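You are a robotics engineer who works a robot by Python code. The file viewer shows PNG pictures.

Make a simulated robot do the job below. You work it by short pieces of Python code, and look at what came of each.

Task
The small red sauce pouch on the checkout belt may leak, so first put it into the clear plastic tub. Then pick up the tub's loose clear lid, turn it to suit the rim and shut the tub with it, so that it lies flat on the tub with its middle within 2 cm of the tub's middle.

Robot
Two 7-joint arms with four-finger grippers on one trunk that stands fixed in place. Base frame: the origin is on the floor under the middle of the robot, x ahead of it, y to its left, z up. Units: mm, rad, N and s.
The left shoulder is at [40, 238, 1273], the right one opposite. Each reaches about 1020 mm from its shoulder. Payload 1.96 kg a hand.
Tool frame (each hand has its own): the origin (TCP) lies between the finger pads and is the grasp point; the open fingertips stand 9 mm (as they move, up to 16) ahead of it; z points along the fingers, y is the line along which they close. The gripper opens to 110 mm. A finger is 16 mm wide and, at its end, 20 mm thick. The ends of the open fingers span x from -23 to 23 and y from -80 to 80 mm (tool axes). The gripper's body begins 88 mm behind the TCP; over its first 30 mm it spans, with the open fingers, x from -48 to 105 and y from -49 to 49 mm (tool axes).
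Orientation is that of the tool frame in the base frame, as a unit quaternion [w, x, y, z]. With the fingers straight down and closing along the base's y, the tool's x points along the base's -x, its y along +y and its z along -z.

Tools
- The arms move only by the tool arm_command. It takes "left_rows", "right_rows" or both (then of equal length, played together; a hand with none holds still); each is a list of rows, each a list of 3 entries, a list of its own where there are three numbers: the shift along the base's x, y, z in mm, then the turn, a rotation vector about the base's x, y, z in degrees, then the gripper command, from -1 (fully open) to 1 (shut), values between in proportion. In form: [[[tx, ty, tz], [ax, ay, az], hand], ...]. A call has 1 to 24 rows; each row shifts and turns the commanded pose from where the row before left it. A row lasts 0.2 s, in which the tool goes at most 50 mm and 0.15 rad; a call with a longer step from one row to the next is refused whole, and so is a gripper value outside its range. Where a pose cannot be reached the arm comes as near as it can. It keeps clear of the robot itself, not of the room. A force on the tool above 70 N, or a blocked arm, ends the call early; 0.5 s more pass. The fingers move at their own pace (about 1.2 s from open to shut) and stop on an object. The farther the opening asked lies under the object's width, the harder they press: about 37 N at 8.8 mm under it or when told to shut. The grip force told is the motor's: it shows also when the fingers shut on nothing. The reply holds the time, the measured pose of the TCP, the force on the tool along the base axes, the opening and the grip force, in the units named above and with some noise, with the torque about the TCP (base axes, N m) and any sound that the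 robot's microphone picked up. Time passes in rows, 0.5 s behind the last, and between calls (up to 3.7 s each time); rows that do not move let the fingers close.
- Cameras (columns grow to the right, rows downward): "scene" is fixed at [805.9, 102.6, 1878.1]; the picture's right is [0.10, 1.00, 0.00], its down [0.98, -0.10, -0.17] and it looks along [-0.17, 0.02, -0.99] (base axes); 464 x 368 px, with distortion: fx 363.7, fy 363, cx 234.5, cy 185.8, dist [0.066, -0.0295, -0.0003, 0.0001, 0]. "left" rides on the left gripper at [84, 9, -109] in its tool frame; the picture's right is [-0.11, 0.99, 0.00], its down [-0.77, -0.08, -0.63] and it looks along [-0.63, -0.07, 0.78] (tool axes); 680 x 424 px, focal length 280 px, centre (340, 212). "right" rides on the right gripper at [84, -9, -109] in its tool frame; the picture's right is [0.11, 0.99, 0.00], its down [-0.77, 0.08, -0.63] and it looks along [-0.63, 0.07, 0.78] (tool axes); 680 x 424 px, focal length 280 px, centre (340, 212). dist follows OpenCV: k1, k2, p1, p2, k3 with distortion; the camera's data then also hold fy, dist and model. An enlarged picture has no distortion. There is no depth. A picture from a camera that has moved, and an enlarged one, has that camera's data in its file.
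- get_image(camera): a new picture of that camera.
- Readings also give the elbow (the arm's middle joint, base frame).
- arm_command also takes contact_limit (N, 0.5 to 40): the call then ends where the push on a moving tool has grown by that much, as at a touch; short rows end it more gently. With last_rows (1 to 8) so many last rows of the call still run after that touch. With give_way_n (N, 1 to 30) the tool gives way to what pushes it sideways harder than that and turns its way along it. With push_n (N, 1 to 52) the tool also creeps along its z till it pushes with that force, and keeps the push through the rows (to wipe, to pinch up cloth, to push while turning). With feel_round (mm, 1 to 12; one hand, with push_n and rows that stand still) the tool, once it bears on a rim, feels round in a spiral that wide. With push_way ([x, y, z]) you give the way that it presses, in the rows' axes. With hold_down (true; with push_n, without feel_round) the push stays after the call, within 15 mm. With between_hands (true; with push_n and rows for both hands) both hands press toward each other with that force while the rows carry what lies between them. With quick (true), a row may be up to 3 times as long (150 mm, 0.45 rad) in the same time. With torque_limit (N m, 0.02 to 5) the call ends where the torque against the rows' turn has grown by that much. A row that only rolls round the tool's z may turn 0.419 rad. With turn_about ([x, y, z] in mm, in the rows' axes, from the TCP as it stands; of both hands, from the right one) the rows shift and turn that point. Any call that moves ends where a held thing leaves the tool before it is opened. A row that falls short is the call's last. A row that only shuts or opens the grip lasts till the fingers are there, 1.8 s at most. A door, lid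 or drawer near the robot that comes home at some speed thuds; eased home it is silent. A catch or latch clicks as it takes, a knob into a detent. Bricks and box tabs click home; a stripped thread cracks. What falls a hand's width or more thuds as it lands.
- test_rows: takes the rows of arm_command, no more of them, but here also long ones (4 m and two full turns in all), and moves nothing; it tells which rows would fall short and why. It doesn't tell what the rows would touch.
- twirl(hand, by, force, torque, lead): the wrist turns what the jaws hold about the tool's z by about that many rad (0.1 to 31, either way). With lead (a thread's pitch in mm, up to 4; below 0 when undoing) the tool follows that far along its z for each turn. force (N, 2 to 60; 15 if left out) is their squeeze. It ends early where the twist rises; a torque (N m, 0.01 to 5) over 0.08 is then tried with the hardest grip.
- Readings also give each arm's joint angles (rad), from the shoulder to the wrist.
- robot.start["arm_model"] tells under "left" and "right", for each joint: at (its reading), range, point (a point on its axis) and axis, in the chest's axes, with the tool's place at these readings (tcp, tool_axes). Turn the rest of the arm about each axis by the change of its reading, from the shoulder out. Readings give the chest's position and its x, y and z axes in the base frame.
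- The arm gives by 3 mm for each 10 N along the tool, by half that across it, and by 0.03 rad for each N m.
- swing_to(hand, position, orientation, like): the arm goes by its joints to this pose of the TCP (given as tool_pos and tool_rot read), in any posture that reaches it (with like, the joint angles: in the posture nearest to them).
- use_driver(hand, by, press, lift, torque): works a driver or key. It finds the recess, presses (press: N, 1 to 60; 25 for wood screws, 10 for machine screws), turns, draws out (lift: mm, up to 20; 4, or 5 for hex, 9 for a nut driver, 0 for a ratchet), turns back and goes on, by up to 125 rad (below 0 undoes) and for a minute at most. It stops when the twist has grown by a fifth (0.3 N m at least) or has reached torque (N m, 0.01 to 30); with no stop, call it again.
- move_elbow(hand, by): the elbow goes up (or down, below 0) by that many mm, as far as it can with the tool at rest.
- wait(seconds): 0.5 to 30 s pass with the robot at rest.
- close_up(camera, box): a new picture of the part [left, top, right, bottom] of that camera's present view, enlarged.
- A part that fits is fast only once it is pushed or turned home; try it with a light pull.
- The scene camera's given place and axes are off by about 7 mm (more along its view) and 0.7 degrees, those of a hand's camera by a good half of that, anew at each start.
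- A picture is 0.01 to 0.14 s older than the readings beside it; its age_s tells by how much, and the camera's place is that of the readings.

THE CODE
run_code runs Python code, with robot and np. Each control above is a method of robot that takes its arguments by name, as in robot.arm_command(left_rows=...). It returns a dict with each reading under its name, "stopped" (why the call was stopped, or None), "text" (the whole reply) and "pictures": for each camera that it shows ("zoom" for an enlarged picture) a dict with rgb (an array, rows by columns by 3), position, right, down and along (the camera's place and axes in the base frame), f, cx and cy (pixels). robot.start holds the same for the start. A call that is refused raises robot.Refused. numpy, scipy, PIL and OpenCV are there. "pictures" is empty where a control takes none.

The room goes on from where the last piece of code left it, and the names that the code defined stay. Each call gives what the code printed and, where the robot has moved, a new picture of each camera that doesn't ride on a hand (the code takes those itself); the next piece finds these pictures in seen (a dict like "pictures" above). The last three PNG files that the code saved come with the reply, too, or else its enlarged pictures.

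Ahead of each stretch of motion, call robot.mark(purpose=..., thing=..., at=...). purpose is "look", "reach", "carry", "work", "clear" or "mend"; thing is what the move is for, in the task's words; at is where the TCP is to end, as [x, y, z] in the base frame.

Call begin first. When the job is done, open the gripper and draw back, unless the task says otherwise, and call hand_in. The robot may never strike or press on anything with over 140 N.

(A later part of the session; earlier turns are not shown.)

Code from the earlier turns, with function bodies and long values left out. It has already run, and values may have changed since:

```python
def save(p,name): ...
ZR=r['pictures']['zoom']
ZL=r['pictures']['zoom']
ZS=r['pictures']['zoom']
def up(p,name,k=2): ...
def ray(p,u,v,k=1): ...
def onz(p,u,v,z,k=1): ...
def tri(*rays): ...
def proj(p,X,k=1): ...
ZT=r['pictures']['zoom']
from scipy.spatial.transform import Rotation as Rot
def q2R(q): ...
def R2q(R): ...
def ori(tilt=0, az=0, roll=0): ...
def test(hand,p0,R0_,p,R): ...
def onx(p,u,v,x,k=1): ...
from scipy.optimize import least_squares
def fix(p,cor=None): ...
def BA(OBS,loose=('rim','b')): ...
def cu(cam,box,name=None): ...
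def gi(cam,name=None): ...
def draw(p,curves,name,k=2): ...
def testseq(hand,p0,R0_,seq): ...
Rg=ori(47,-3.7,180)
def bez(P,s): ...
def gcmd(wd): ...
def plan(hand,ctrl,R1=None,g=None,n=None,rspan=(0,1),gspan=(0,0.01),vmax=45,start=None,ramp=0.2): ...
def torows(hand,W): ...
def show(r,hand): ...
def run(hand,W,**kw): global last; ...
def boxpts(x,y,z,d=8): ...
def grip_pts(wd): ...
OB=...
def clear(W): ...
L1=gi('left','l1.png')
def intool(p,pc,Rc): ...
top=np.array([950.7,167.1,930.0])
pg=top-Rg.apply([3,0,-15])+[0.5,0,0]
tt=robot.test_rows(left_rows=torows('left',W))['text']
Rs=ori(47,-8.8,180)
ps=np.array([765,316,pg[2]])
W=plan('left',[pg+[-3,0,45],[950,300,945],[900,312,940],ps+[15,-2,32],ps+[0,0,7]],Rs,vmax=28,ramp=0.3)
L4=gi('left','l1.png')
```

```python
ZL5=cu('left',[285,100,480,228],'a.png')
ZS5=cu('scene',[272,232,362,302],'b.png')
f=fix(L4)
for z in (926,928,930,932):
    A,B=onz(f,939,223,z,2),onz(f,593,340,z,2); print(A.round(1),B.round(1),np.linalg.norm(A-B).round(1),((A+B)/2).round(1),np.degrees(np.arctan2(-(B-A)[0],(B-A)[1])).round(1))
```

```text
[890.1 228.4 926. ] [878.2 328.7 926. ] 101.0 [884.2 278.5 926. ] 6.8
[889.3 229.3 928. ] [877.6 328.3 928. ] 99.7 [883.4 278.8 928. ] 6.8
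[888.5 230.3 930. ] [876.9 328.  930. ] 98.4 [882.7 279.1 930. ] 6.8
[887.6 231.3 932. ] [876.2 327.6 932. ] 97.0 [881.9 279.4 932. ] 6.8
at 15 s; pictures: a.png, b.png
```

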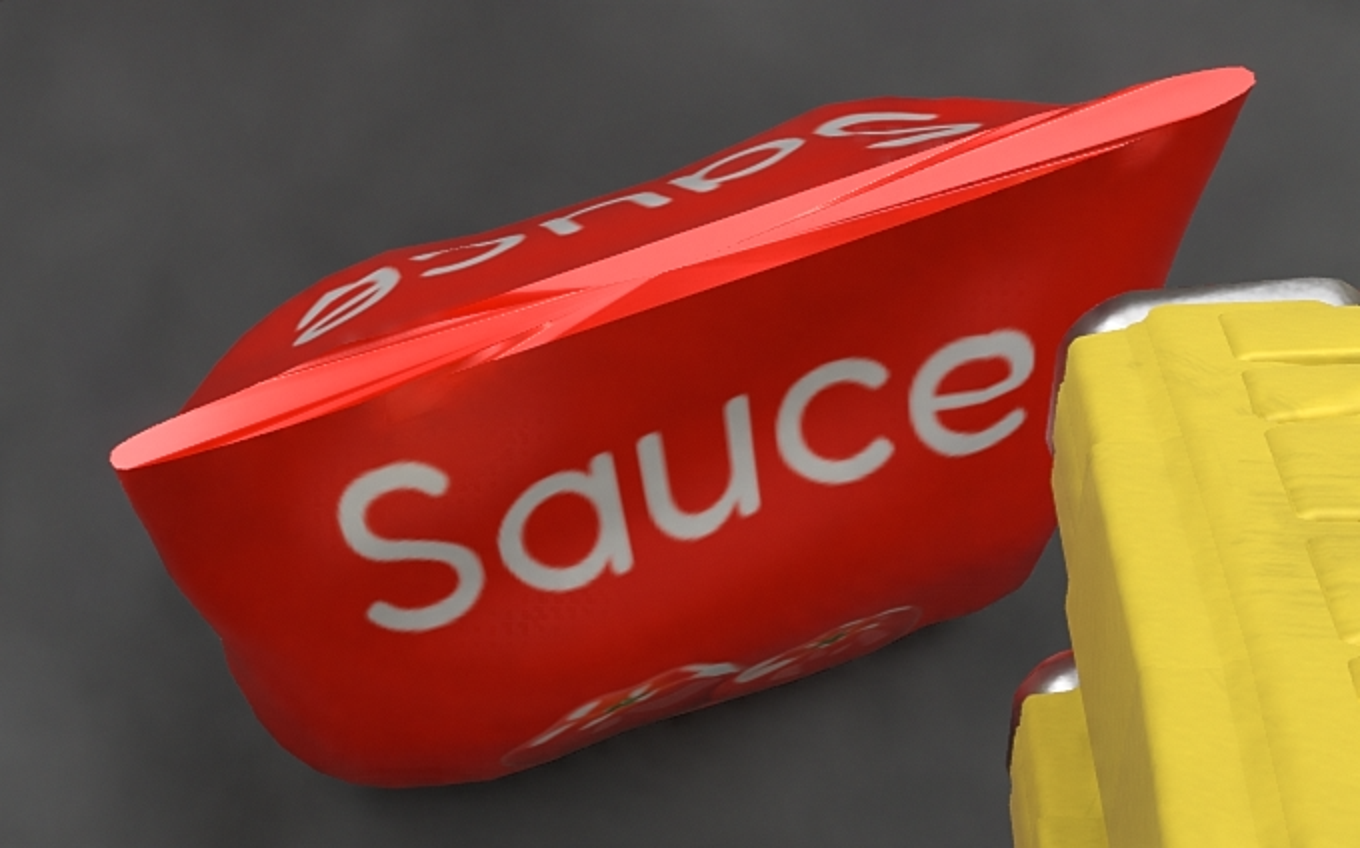

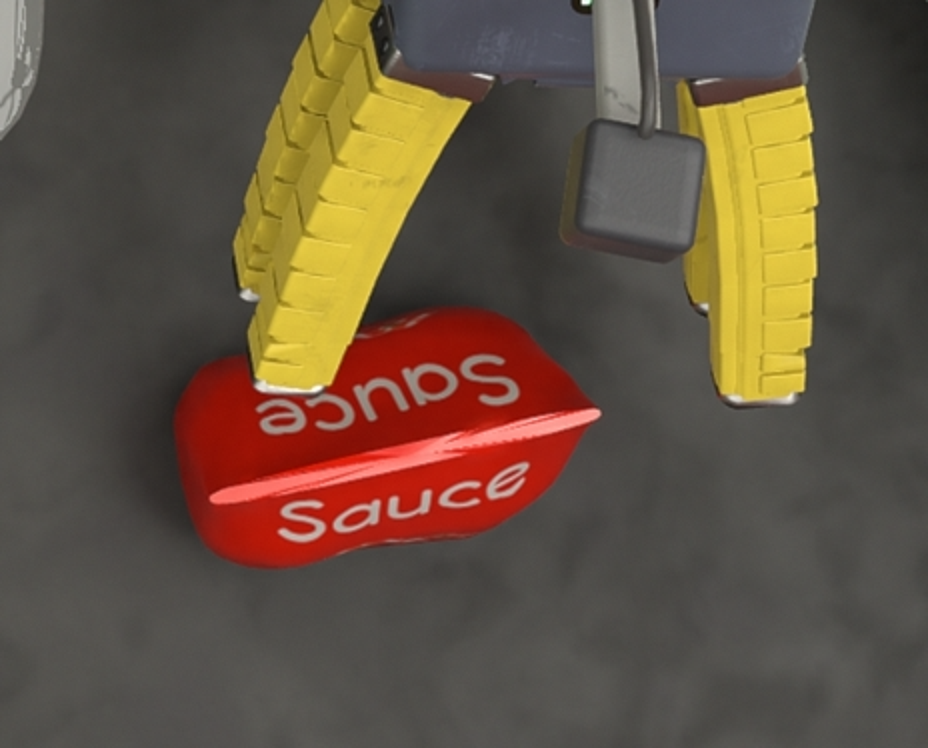

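```python
from scipy import ndimage as ndi
def warp(p,xs,ys,z):
    X=np.array(np.meshgrid(xs,ys,[z],indexing='ij')).reshape(3,-1).T; uv=proj(fix(p),X)
    im=np.asarray(p['rgb']).astype(float); g=im.mean(2)
    m=((im.max(2)-im.min(2))<14)&(g>35)&(g<105); m=ndi.binary_erosion(ndi.binary_closing(m),iterations=5)
    s=lambda I,o:ndi.map_coordinates(I,[uv[:,1],uv[:,0]],order=o,cval=0).reshape(len(xs),len(ys))
    return s(g,1),s(m.astype(float),0)>0.5
def hp(I,m):
    G=lambda s:ndi.gaussian_filter(I*m,s)/(ndi.gaussian_filter(m*1.,s)+1e-6)
    return (G(1.2)-G(5))
xs=np.arange(780,1040,1.);ys=np.arange(60,460,1.)
for z in range(844,866,2):
    A,ma=warp(L1,xs,ys,z);B,mb=warp(L4,xs,ys,z);m=ma&mb;A=hp(A,m)[m];B=hp(B,m)[m];print(z,m.sum(),np.corrcoef(A,B)[0,1].round(3))
OBS2=[tri(ray(fix(ZL5),1254,77,2),ray(fix(ZS5),211,497,2)),tri(ray(fix(ZL5),111,460,2),ray(fix(ZS5),600,413,2))];print(OBS2)
```

```text
844 36554 0.145
846 36433 0.215
848 36259 0.295
850 36055 0.363
852 35875 0.409
854 35654 0.424
856 35386 0.395
858 35078 0.383
860 34754 0.378
862 34397 0.379
864 33974 0.363
[(array([889.2, 230.2, 929.1]), [0.5, 0.5]), (array([879.6, 328.9, 922.3]), [0.2, 0.2])]
at 15 s; pictures: none, as the robot has not moved
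```

```python
top2=np.array([883,278.3,930.]); az2=6.5
t2=np.array([np.cos(np.radians(az2)),np.sin(np.radians(az2)),0])
OB['pouchtop']=([883,278.3,918],[9,49,12],az2); OB['pouchmid']=([883,278.3,898],[21,49,9],az2); OB['pouchlow']=([883,278.3,871],[28,49,18],az2); OB['belt']=([800,0,800],[600,900,53.5],0)
for tilt in (20,21,22,23):
    Rg2=ori(tilt,az2,270); pg2=top2-4.5*t2; pg2[2]=891
    pre2=pg2-7*t2+[0,0,62]
    W1=plan('left',[[845,300,1000],pre2+[-8,0,60],pre2],Rg2,g=gcmd(77),rspan=(0.05,0.9),gspan=(0.2,0.21),vmax=30)
    W2=plan('left',[pg2+[0,0,35],pg2],vmax=18,ramp=0.4,start=W1[-1])
    print(tilt,len(W1),len(W2),clear(W1),clear(W2),robot.test_rows(left_rows=torows('left',W1+W2))['text'])
```

```text
20 16 5 {'tub': 44, 'lid': 135, 'bag': 72, 'belt': 66, 'yellow': 204, 'pouchtop': 21, 'pouchmid': 28, 'pouchlow': 36} {'tub': 24, 'lid': 128, 'bag': 76, 'belt': 5, 'yellow': 203, 'pouchtop': 7, 'pouchmid': 9, 'pouchlow': 10} every row is in reach
21 16 5 {'tub': 44, 'lid': 134, 'bag': 72, 'belt': 66, 'yellow': 204, 'pouchtop': 21, 'pouchmid': 28, 'pouchlow': 36} {'tub': 23, 'lid': 128, 'bag': 76, 'belt': 4, 'yellow': 203, 'pouchtop': 7, 'pouchmid': 9, 'pouchlow': 10} every row is in reach
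22 16 5 {'tub': 44, 'lid': 134, 'bag': 72, 'belt': 65, 'yellow': 204, 'pouchtop': 21, 'pouchmid': 28, 'pouchlow': 36} {'tub': 23, 'lid': 128, 'bag': 76, 'belt': 3, 'yellow': 204, 'pouchtop': 7, 'pouchmid': 9, 'pouchlow': 10} every row is in reach
23 16 5 {'tub': 44, 'lid': 133, 'bag': 72, 'belt': 64, 'yellow': 204, 'pouchtop': 21, 'pouchmid': 28, 'pouchlow': 36} {'tub': 22, 'lid': 128, 'bag': 75, 'belt': 2, 'yellow': 204, 'pouchtop': 6, 'pouchmid': 8, 'pouchlow': 9} every row is in reach
at 15 s; pictures: scene
```

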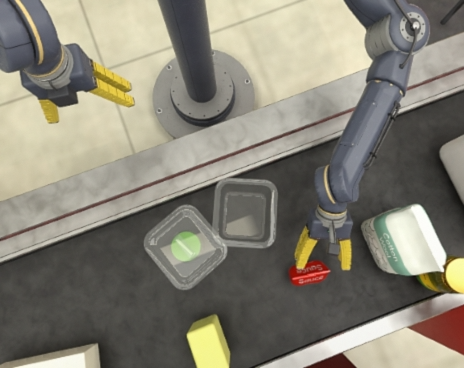

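```python
for tilt in (19,20):
    Rg2=ori(tilt,az2,270); pg2=top2-4*t2; pg2[2]=889
    pre2=pg2-7*t2+[0,0,62]
    W1=plan('left',[[845,300,995],pre2+[-8,0,55],pre2],Rg2,g=gcmd(76),rspan=(0.0,0.95),gspan=(0.2,0.21),vmax=30,ramp=0.05)
    W2=plan('left',[pg2+[0,0,35],pg2],vmax=16,ramp=0.3,start=W1[-1])
    tt=robot.test_rows(left_rows=torows('left',W1+W2))['text']; c=clear(W1+W2); print(tilt,len(W1+W2),c,tt)
    if 'every' in tt: break
if 'every' in tt and min(c.values())>=2:
    robot.mark(purpose='mend',thing='small red sauce pouch',at=[float(x) for x in pg2])
    r=run('left',W1+W2)
    L6=gi('left','l1.png'); ZS6=cu('scene',[262,222,362,302],'b.png')
```

```text
19 19 {'tub': 24, 'lid': 128, 'bag': 75, 'belt': 4, 'yellow': 203, 'pouchtop': 7, 'pouchmid': 7, 'pouchlow': 10} every row is in reach
t 19.1 stopped None {'tool_pos': [879.2, 277.5, 889.8], 'tool_rot': [0.11, 0.658, 0.734, 0.123], 'wrist_force': [0.4, 0.0, 0.7], 'ft_torque': [0.03, -0.03, -0.02], 'gripper_width': 77.0, 'grasp_force': 2.4, 'joint angles': [1.299, 0.199, -1.239, 0.386, -2.389, 1.306, 1.511], 'elbow': [464.1, 294.8, 1161.8], "joints allow a turn about the tool's z of": [4.538, -1.571]}
  | left joints allow a turn about the tool's z of: [4.538, -1.571]
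at 20 s; pictures: scene, l1.png, b.png
```

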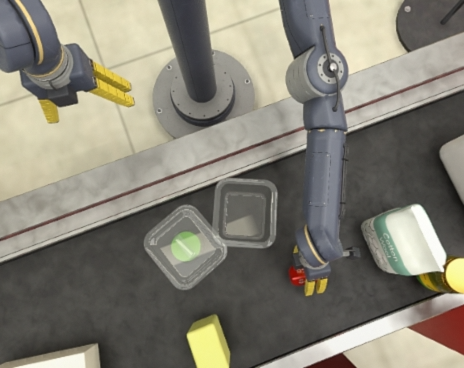

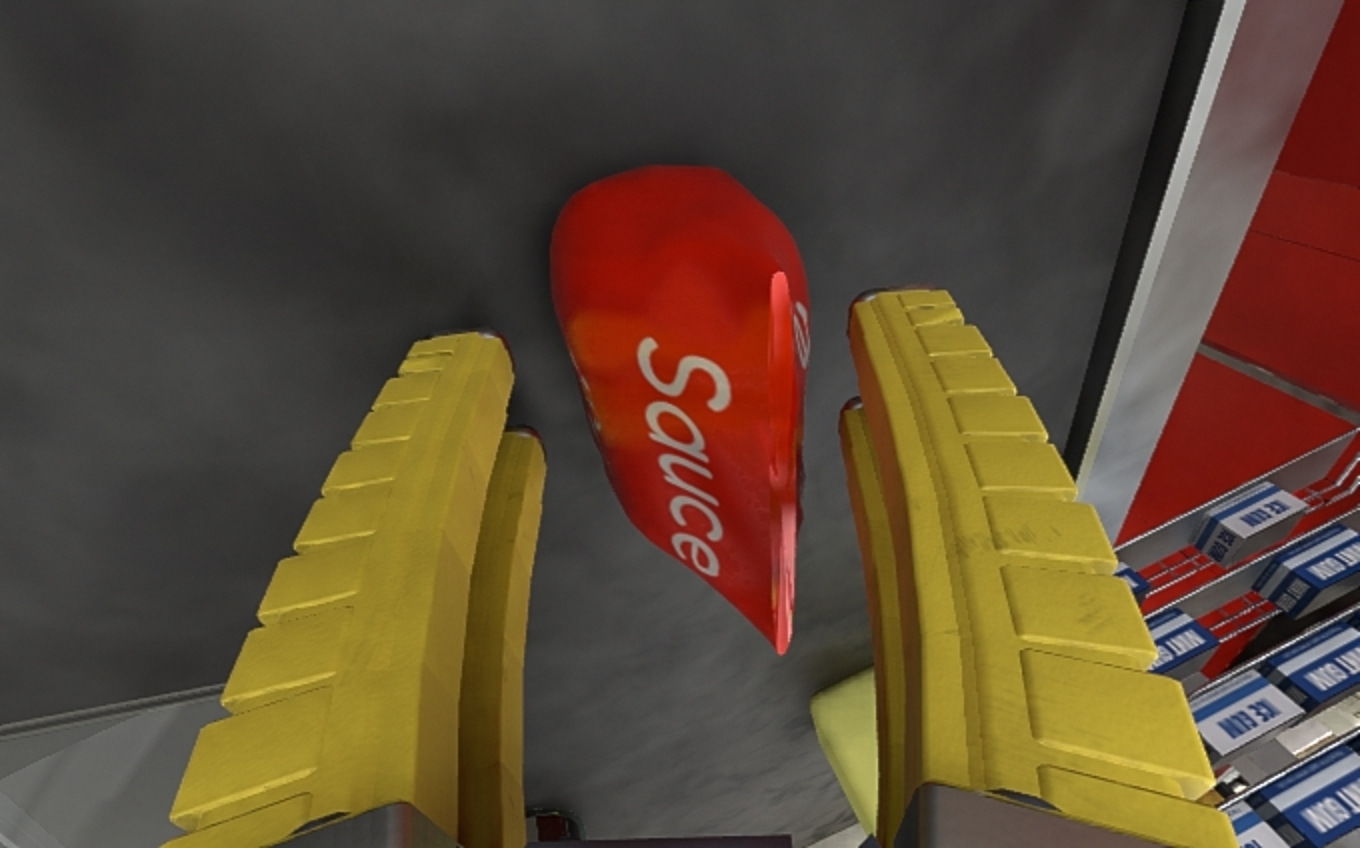

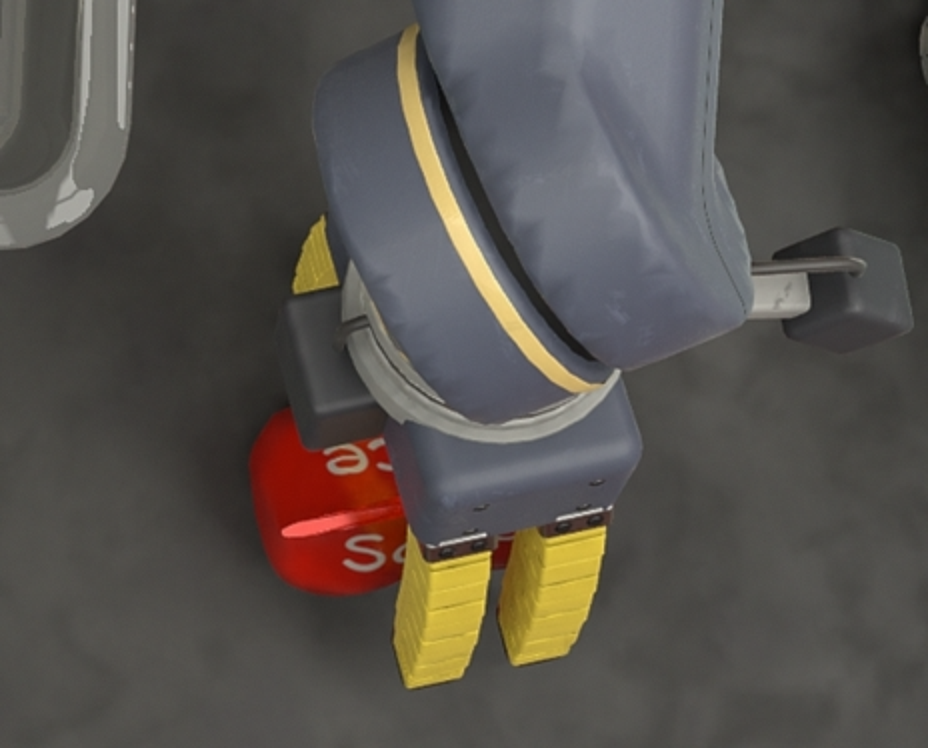

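```python
r=run('left',[[pg2,Rg2,gcmd(33)]])
L7=gi('left','l1.png')
```

```text
t 20.7 stopped None {'tool_pos': [879.9, 278.3, 891.3], 'tool_rot': [0.109, 0.657, 0.736, 0.124], 'wrist_force': [1.3, 1.0, 2.1], 'mean force': [0.47, 0.28, 1.48], 'ft_torque': [0.02, -0.01, -0.02], 'gripper_width': 42.0, 'grasp_force': 31.3, 'joint angles': [1.302, 0.199, -1.241, 0.384, -2.391, 1.307, 1.518], 'elbow': [469.1, 291.6, 1166.8], "joints allow a turn about the tool's z of": [4.538, -1.571]}
  | left joints allow a turn about the tool's z of: [4.538, -1.571]
at 21 s; pictures: scene, l1.png
```

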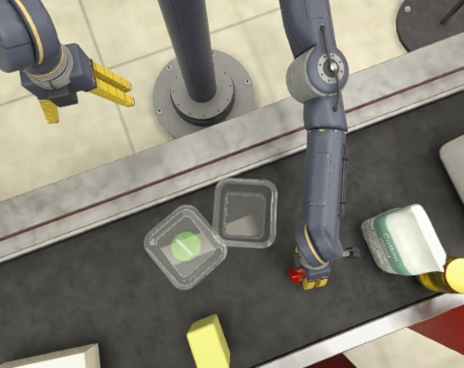

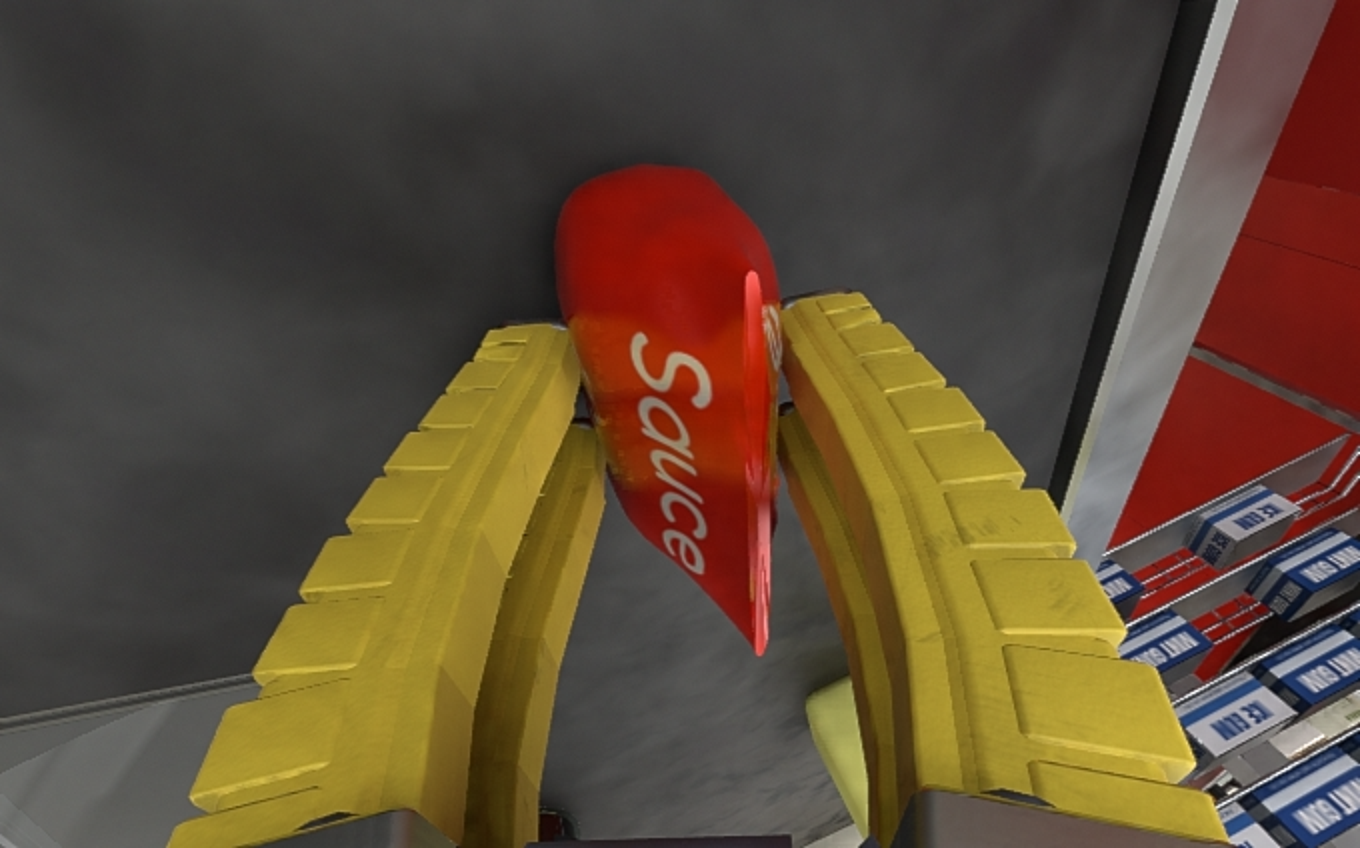

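```python
tubc=np.array([714,130,950.]); taz=-8.8
robot.mark(purpose='carry',thing='small red sauce pouch',at=[714,130,895])
W=plan('left',[pg2+[-4,0,30]],vmax=14,ramp=0.4)
r=run('left',W)
def redbox(p):
    im=np.asarray(p['rgb']).astype(float); m=(im[...,0]>1.8*im[...,1])&(im[...,0]>90); m[:,450:]=0; m[:,:230]=0
    lab,n=ndi.label(m); m=lab==(np.argmax(np.bincount(lab.ravel())[1:])+1); v,u=np.nonzero(m); return u.min(),u.max(),v.min(),v.max(),u.mean().round(1),v.mean().round(1),len(u)
print(redbox(L7))
for i in range(4):
    L8=gi('left'); print(redbox(L8))
up(L8,'l1.png')
```

```text
t 22.4 stopped None {'tool_pos': [875.5, 276.9, 919.6], 'tool_rot': [0.109, 0.656, 0.736, 0.124], 'wrist_force': [0.1, -0.6, -1.8], 'ft_torque': [-0.01, 0.03, 0.01], 'gripper_width': 40.9, 'grasp_force': 32.1, 'joint angles': [1.319, 0.274, -1.276, 0.562, -2.417, 1.393, 1.587], 'elbow': [464.1, 327.1, 1174.6], "joints allow a turn about the tool's z of": [4.712, -1.571]}
  | left joints allow a turn about the tool's z of: [4.712, -1.571]
(np.int64(280), np.int64(389), np.int64(83), np.int64(327), np.float64(341.0), np.float64(180.8), 16296)
(np.int64(278), np.int64(389), np.int64(82), np.int64(327), np.float64(339.6), np.float64(179.4), 16482)
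(np.int64(278), np.int64(389), np.int64(82), np.int64(327), np.float64(339.8), np.float64(179.4), 16419)
(np.int64(278), np.int64(389), np.int64(82), np.int64(326), np.float64(339.7), np.float64(179.4), 16453)
(np.int64(278), np.int64(389), np.int64(82), np.int64(327), np.float64(340.0), np.float64(179.4), 16373)
at 23 s; pictures: scene, l1.png
```

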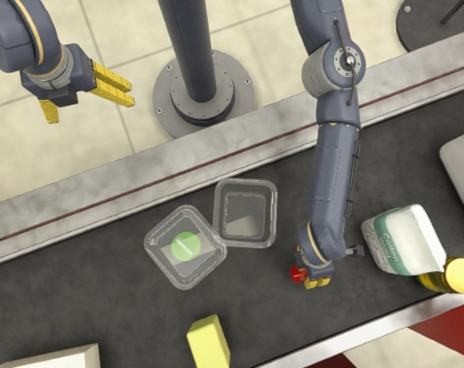

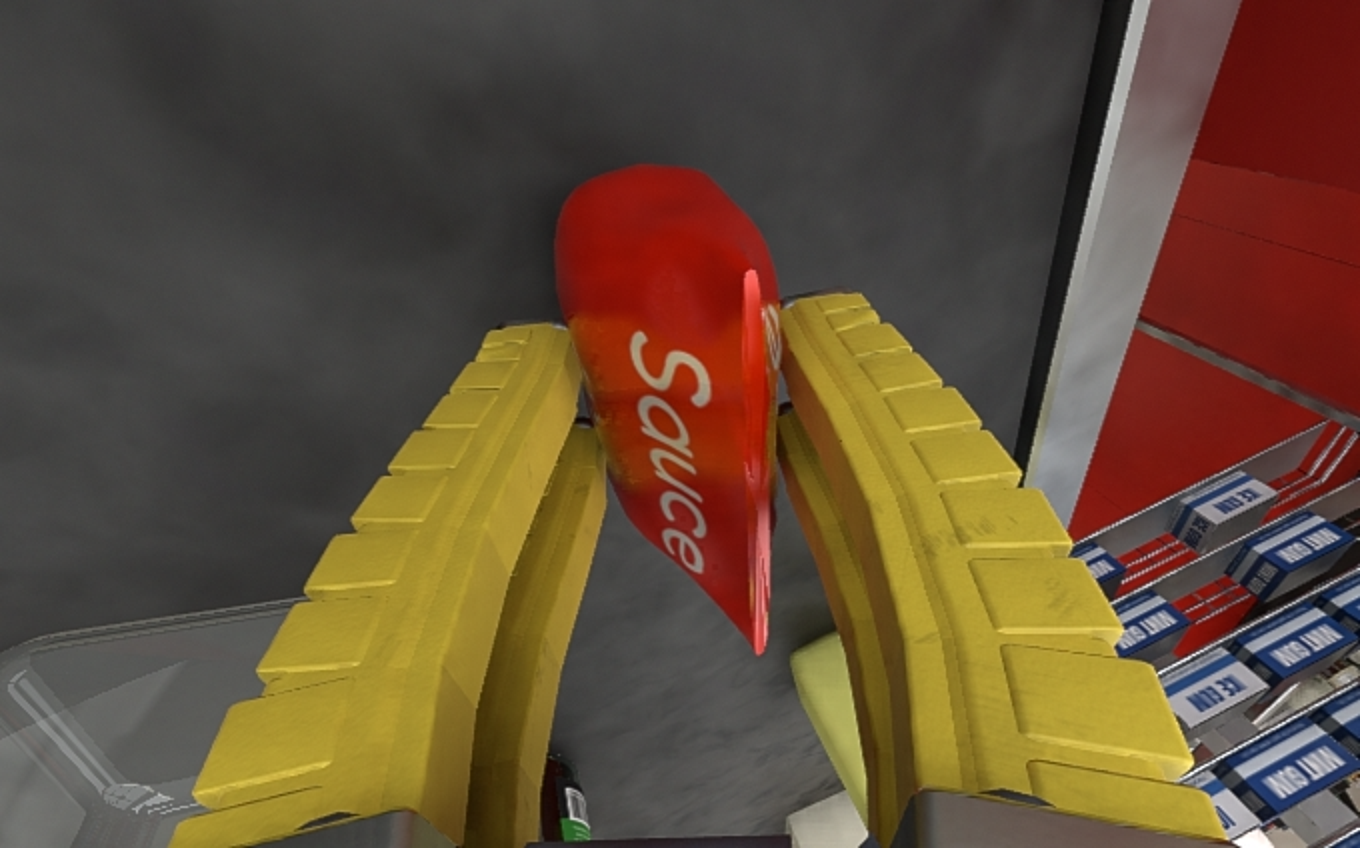

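```python
pc=np.array(last['left_tool_pos']);Rc=q2R(last['left_tool_rot'])
c=intool(L8,pc,Rc); print('outer at 41',[onx(c,u,v,23,2)[1:] for u,v in[(864,294),(944,384),(1024,478),(1073,550),(1122,636),(1190,765)]])
print('outer at 77',[onx(c,u,v,23,2)[1:] for u,v in[(947,291),(1015,390),(1076,495),(1116,568),(1156,655),(1214,785)]])
for k in ('pouchtop','pouchmid','pouchlow'): OB.pop(k,None)
held=Rg2.inv().apply(Rot.from_euler('z',az2,degrees=True).apply(boxpts((-26,26),(-49,49),(0,35)))+[883,278.3,853.5]-np.array([879.9,278.3,891]))
_gp=grip_pts
def grip_pts(wd): return np.r_[_gp(wd),held]
Rt=ori(11,taz,270); pa=np.array([716,129.7,1005.])
W=plan('left',[[868,276,1010],[850,260,1045],[745,160,1050],pa],Rt,vmax=30,ramp=0.3)
tt=robot.test_rows(left_rows=torows('left',W))['text']; c=clear(W); print(len(W),c,tt)
if 'every' in tt and min(c.values())>=10:
    r=run('left',W)
    L9=gi('left','l1.png'); print(redbox(L9)); ZR9=cu('right',[330,150,510,300],'b.png')
```

```text
outer at 41 [array([42.2,  9.4]), array([ 47. , -26.4]), array([ 49.7, -50. ]), array([ 49.7, -62.7]), array([ 48.8, -74.2]), array([ 47.4, -86.8])]
outer at 77 [array([59.6,  7.2]), array([ 57.5, -29.8]), array([ 54.7, -53.8]), array([ 53.1, -65.6]), array([ 50.9, -76.5]), array([ 48.3, -88.4])]
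13 {'tub': 16, 'lid': 32, 'bag': 76, 'belt': 36, 'yellow': 176} every row is in reach
t 25.6 stopped None {'tool_pos': [717.1, 131.5, 1005.3], 'tool_rot': [0.073, 0.755, 0.648, 0.062], 'wrist_force': [0.7, -0.7, -2.1], 'ft_torque': [-0.01, 0.03, 0.01], 'gripper_width': 40.9, 'grasp_force': 31.4, 'joint angles': [1.396, 0.443, -1.388, 1.419, -2.463, 1.836, 1.791], 'elbow': [450.8, 398.4, 1207.4], "joints allow a turn about the tool's z of": [5.061, -1.396]}
  | left joints allow a turn about the tool's z of: [5.061, -1.396]
(np.int64(277), np.int64(389), np.int64(82), np.int64(326), np.float64(339.5), np.float64(177.9), 16156)
at 26 s; pictures: scene, l1.png, b.png
```

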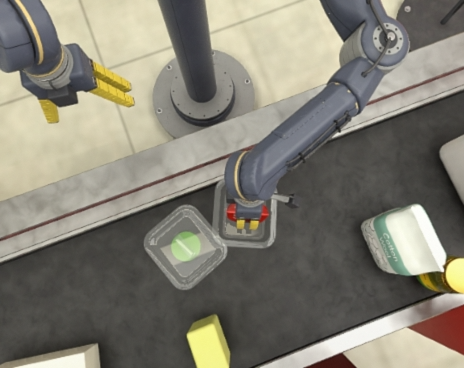

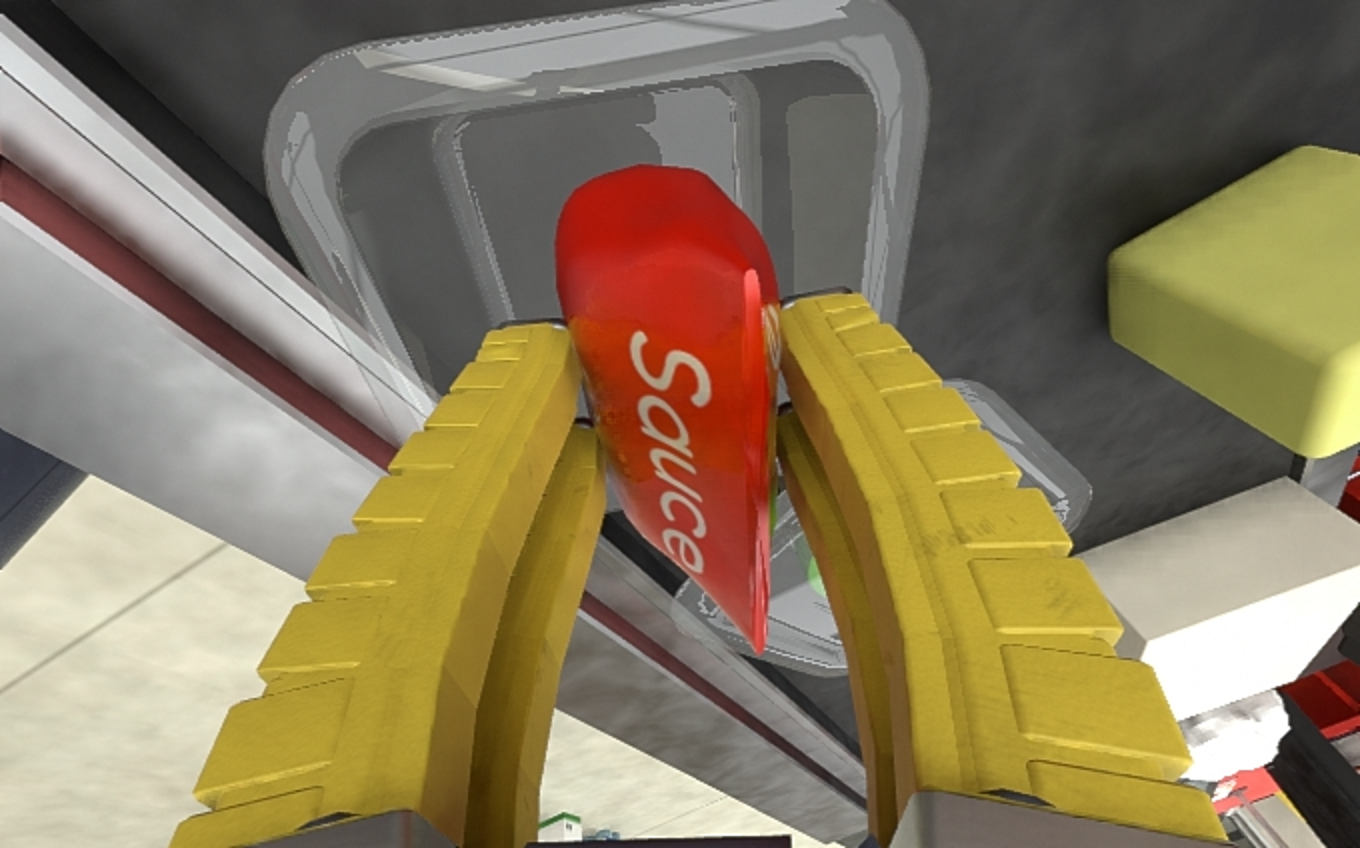

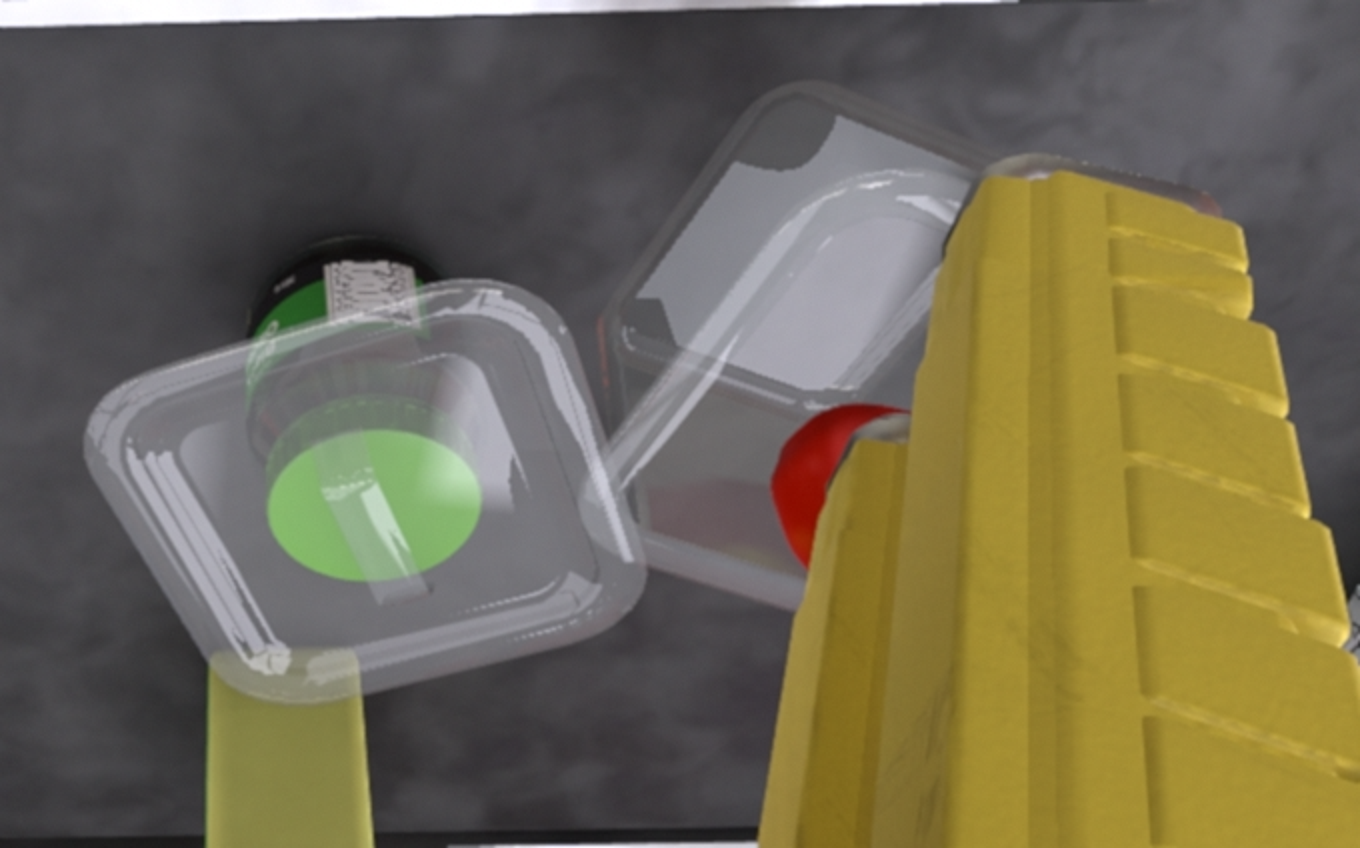

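```python
def rr(c,az,a,b,r,z,n=240):
    pts=[]
    for k,(sx,sy) in enumerate([(1,1),(-1,1),(-1,-1),(1,-1)]):
        for th in np.linspace(0,np.pi/2,10)+k*np.pi/2: pts.append([sx*(a-r)+r*np.cos(th),sy*(b-r)+r*np.sin(th)])
    pts=np.array(pts+[pts[0]]);s=np.r_[0,np.cumsum(np.linalg.norm(np.diff(pts,axis=0),axis=1))];ss=np.linspace(0,s[-1],n)
    X=np.c_[np.interp(ss,s,pts[:,0]),np.interp(ss,s,pts[:,1]),np.zeros(n)]
    return Rot.from_euler('z',az,degrees=True).apply(X)+[c[0],c[1],z]
def sd(X,c,az,a,b,r):
    Y=Rot.from_euler('z',-az,degrees=True).apply(X-[c[0],c[1],0])[:,:2];q=np.abs(Y)-[a-r,b-r]
    return np.linalg.norm(np.maximum(q,0),axis=1)+np.minimum(q.max(1),0)-r
def fitrr(obs,x0):
    O,D=map(np.array,zip(*[ray(fix(p),u,v,2) for p,l in obs for u,v in l]))
    def res(x): return sd(O+D*((x[6]-O[:,2])/D[:,2])[:,None],x[:2],*x[2:6])
    s=least_squares(res,x0); print(s.x.round(1),'rms',np.sqrt(np.mean(s.fun**2)).round(2)); return s.x
TO=fitrr([(ZT,[(290,68),(600,87),(706,210),(692,580),(570,687),(280,672),(134,500),(155,190),(675,122),(657,660),(192,98)]),
 (ZL,[(460,176),(790,230),(879,330),(842,550),(740,604),(500,580),(858,265),(818,588),(378,186)]),
 (L9,[(400,37),(600,9),(290,80),(263,160),(285,240),(350,360),(915,35),(929,100),(903,290)])],[714,130,-8.8,87,81,30,948])
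TI=fitrr([(ZT,[(290,119),(580,136),(653,210),(639,560),(570,635),(280,619),(187,500),(206,190),(633,161),(620,615),(227,135)]),
 (ZL,[(460,229),(770,271),(828,335),(796,540),(730,576),(500,549),(386,290)]),
 (L9,[(420,120),(600,93),(780,63),(341,180),(400,335),(877,130),(865,280),(860,75),(357,138)])],[714,130,-8.8,73,66,20,948])
TB=fitrr([(ZT,[(310,216),(550,231),(578,270),(564,550),(520,586),(290,573),(252,500),(268,250)]),
 (ZL,[(660,110),(780,128),(808,160),(791,340),(740,357),(570,334),(533,280),(531,120)]),
 (L9,[(460,150),(510,310),(735,120),(738,190)])],[714,130,-8.8,60,52,10,857])
cv=[(rr(TO[:2],*TO[2:]),(0,255,255)),(rr(TI[:2],*TI[2:]),(255,255,0)),(rr(TB[:2],*TB[2:5],10,TB[6]),(0,255,0))]
draw(L9,cv,'a.png');draw(ZT,cv,'b.png')
pc=np.array(last['left_tool_pos']);Rc=q2R(last['left_tool_rot'])
c=intool(L9,pc,Rc)
for z in(-33,-35,-37): print(onz(c,751,269,z,2).round(1),onz(c,759,653,z,2).round(1))
```

```text
[713.4 128.6  -8.7  88.1  80.2  35.3 953. ] rms 0.8
[713.9 127.9  -8.7  71.9  65.   19.2 953.4] rms 0.65
[713.4 128.6  -9.1  56.6  49.4 -21.3 857.7] rms 0.52
[ 47.9  13.2 -33. ] [-57.7  12.4 -33. ]
[ 48.7  13.1 -35. ] [-54.   12.2 -35. ]
[ 49.6  12.9 -37. ] [-50.4  12.1 -37. ]
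at 26 s; pictures: a.png, b.png
```

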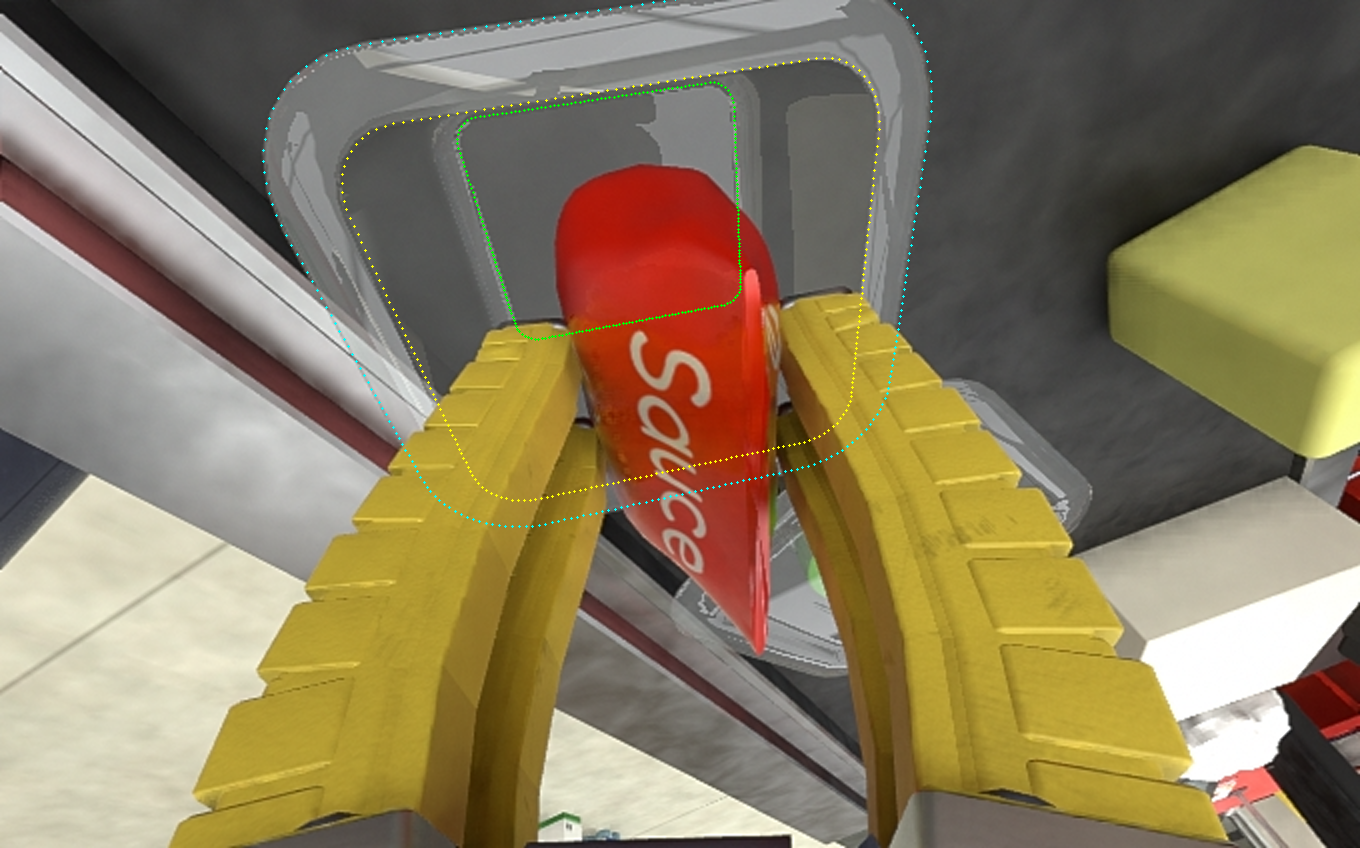

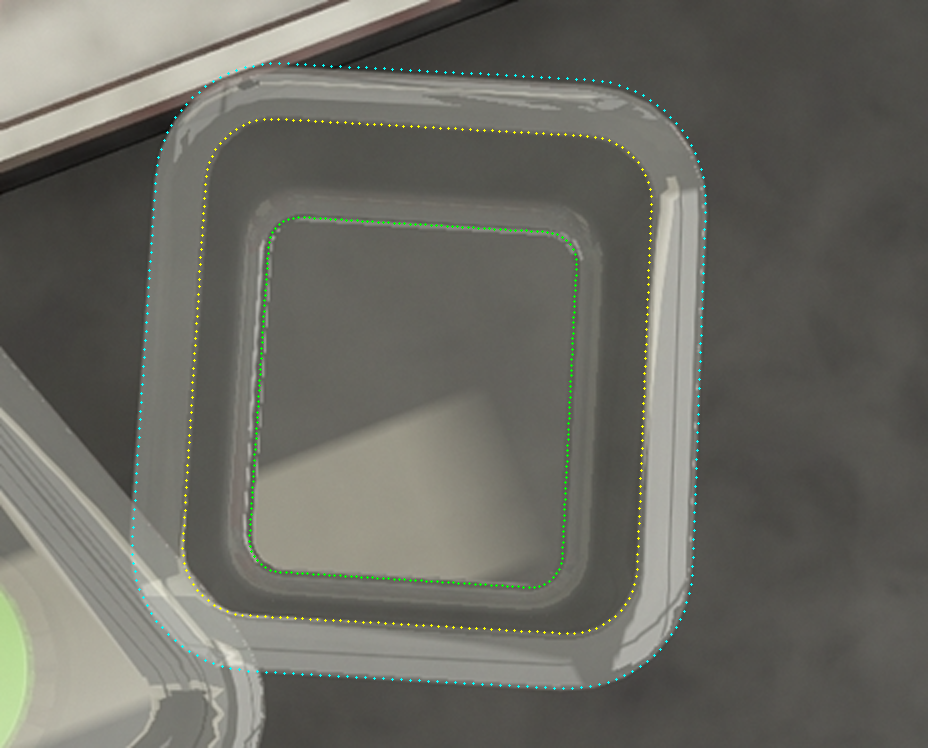

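```python
pt=np.array([715.4,127.9,896.])
robot.mark(purpose='carry',thing='small red sauce pouch',at=[float(x) for x in pt])
W=plan('left',[pt+[0,0,70],pt],vmax=16,ramp=0.4); W+=[W[-1],W[-1]]
r=run('left',W)
L10=gi('left','l1.png'); print(redbox(L10)); ZR10=cu('right',[330,150,510,300],'b.png')
```

```text
t 28.6 stopped None {'tool_pos': [715.5, 126.9, 896.9], 'tool_rot': [0.074, 0.755, 0.648, 0.063], 'wrist_force': [-0.4, 0.1, -1.0], 'mean force': [0.27, -0.34, -1.76], 'ft_torque': [0.0, -0.01, -0.02], 'gripper_width': 40.9, 'grasp_force': 32.2, 'joint angles': [1.237, 0.414, -1.393, 1.347, -2.522, 1.681, 1.834], 'elbow': [437.9, 387.7, 1142.2], "joints allow a turn about the tool's z of": [5.061, -1.396]}
  | left joints allow a turn about the tool's z of: [5.061, -1.396]
(np.int64(278), np.int64(389), np.int64(106), np.int64(326), np.float64(342.6), np.float64(191.5), 14098)
at 29 s; pictures: scene, l1.png, b.png
```

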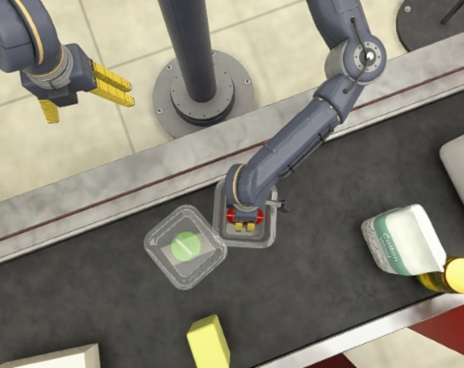

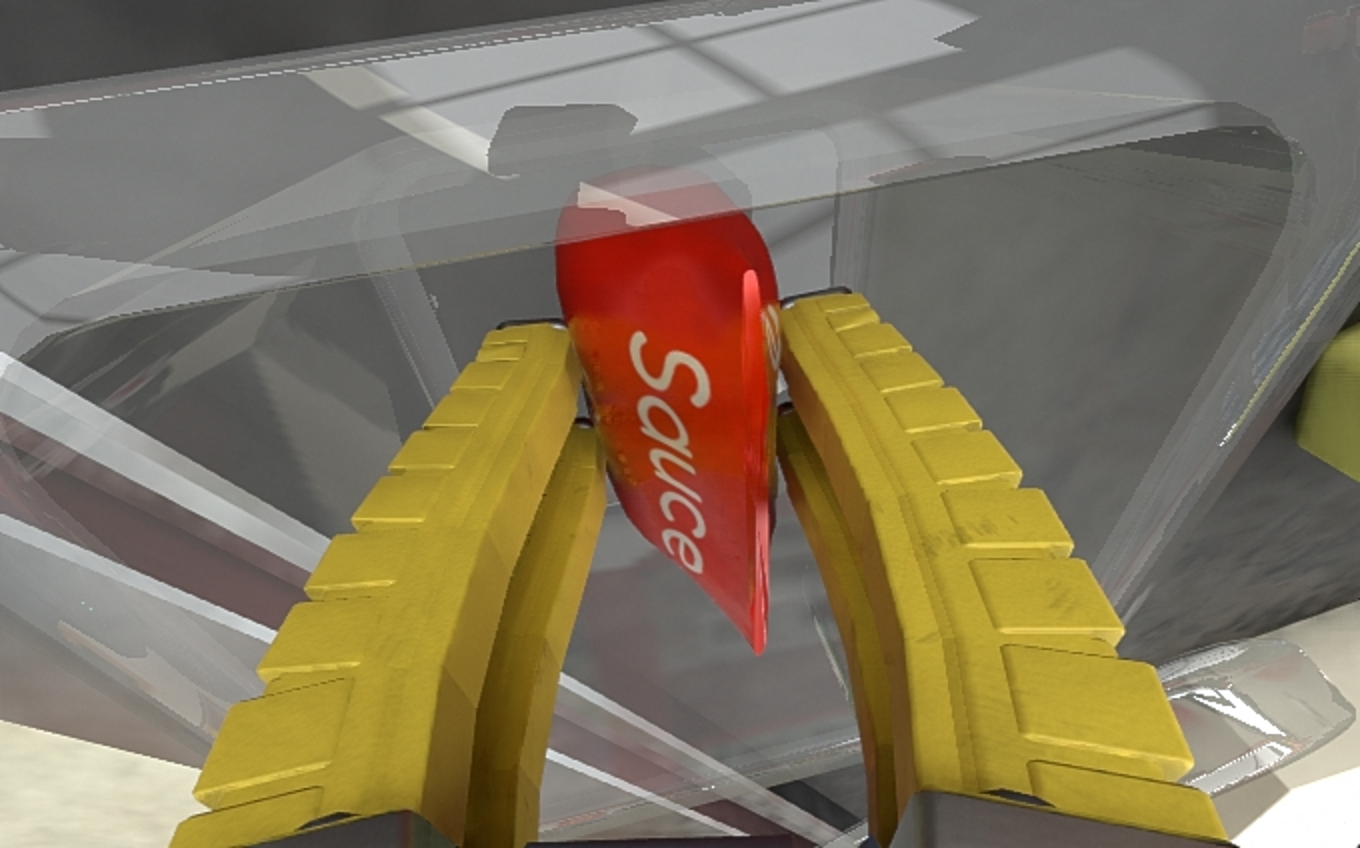

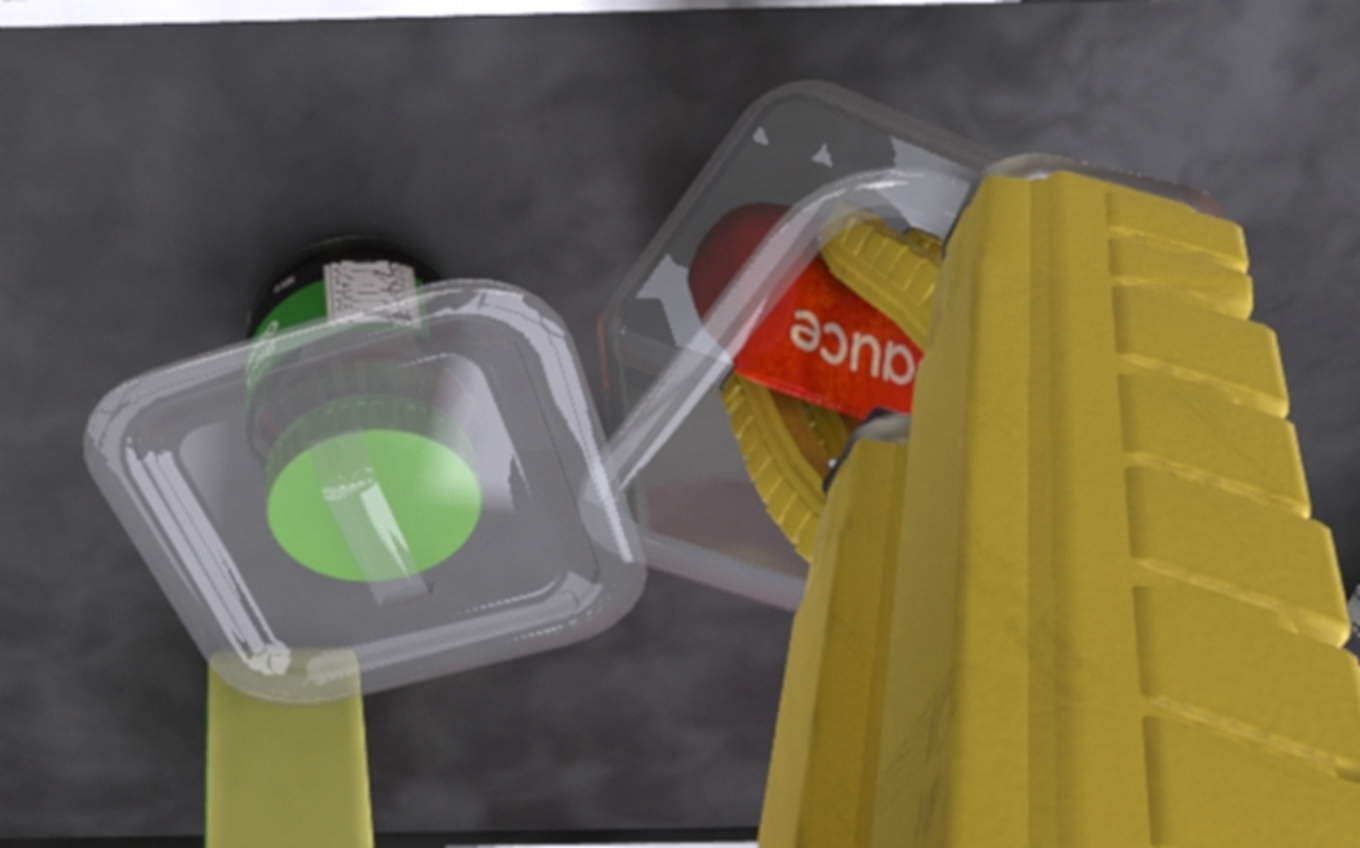

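```python
pt2=pt+[0,0.6,-3]
r=run('left',[[pt2,Rt,gcmd(33)],[pt2,Rt,gcmd(33)],[pt2,Rt,gcmd(64)]])
held=np.zeros((0,3))
L11=gi('left','l1.png')
LO=fitrr([(ZS,[(160,265),(380,78),(535,90),(735,335),(730,488),(510,673),(360,668),(150,412),(450,50),(762,405),(435,702),(127,345)]),
 (ZR,[(330,312),(560,240),(738,290),(800,455),(740,588),(540,638),(370,595),(275,435),(256,365),(680,226),(812,540),(440,644)]),
 (L9,[(1000,399),(1065,462),(1092,495),(1075,525),(720,640),(790,668),(672,603)])],[786,-26,36,89,82,35,960])
ZA=cu('right',[338,212,394,262],'a.png'); ZB=cu('scene',[165,226,208,266],'b.png')
```

```text
t 29.8 stopped None {'tool_pos': [715.2, 128.1, 893.8], 'tool_rot': [0.071, 0.756, 0.648, 0.063], 'wrist_force': [0.8, -0.2, 0.1], 'mean force': [0.0, -0.38, 1.57], 'ft_torque': [0.01, 0.0, 0.02], 'gripper_width': 65.0, 'grasp_force': 2.5, 'joint angles': [1.232, 0.412, -1.395, 1.344, -2.52, 1.677, 1.831], 'elbow': [437.3, 388.5, 1137.4], "joints allow a turn about the tool's z of": [5.061, -1.396]}
  | left joints allow a turn about the tool's z of: [5.061, -1.396]
[784.4 -26.7  34.9  87.   79.7  33.9 963.7] rms 1.0
at 30 s; pictures: scene, l1.png, a.png, b.png
```

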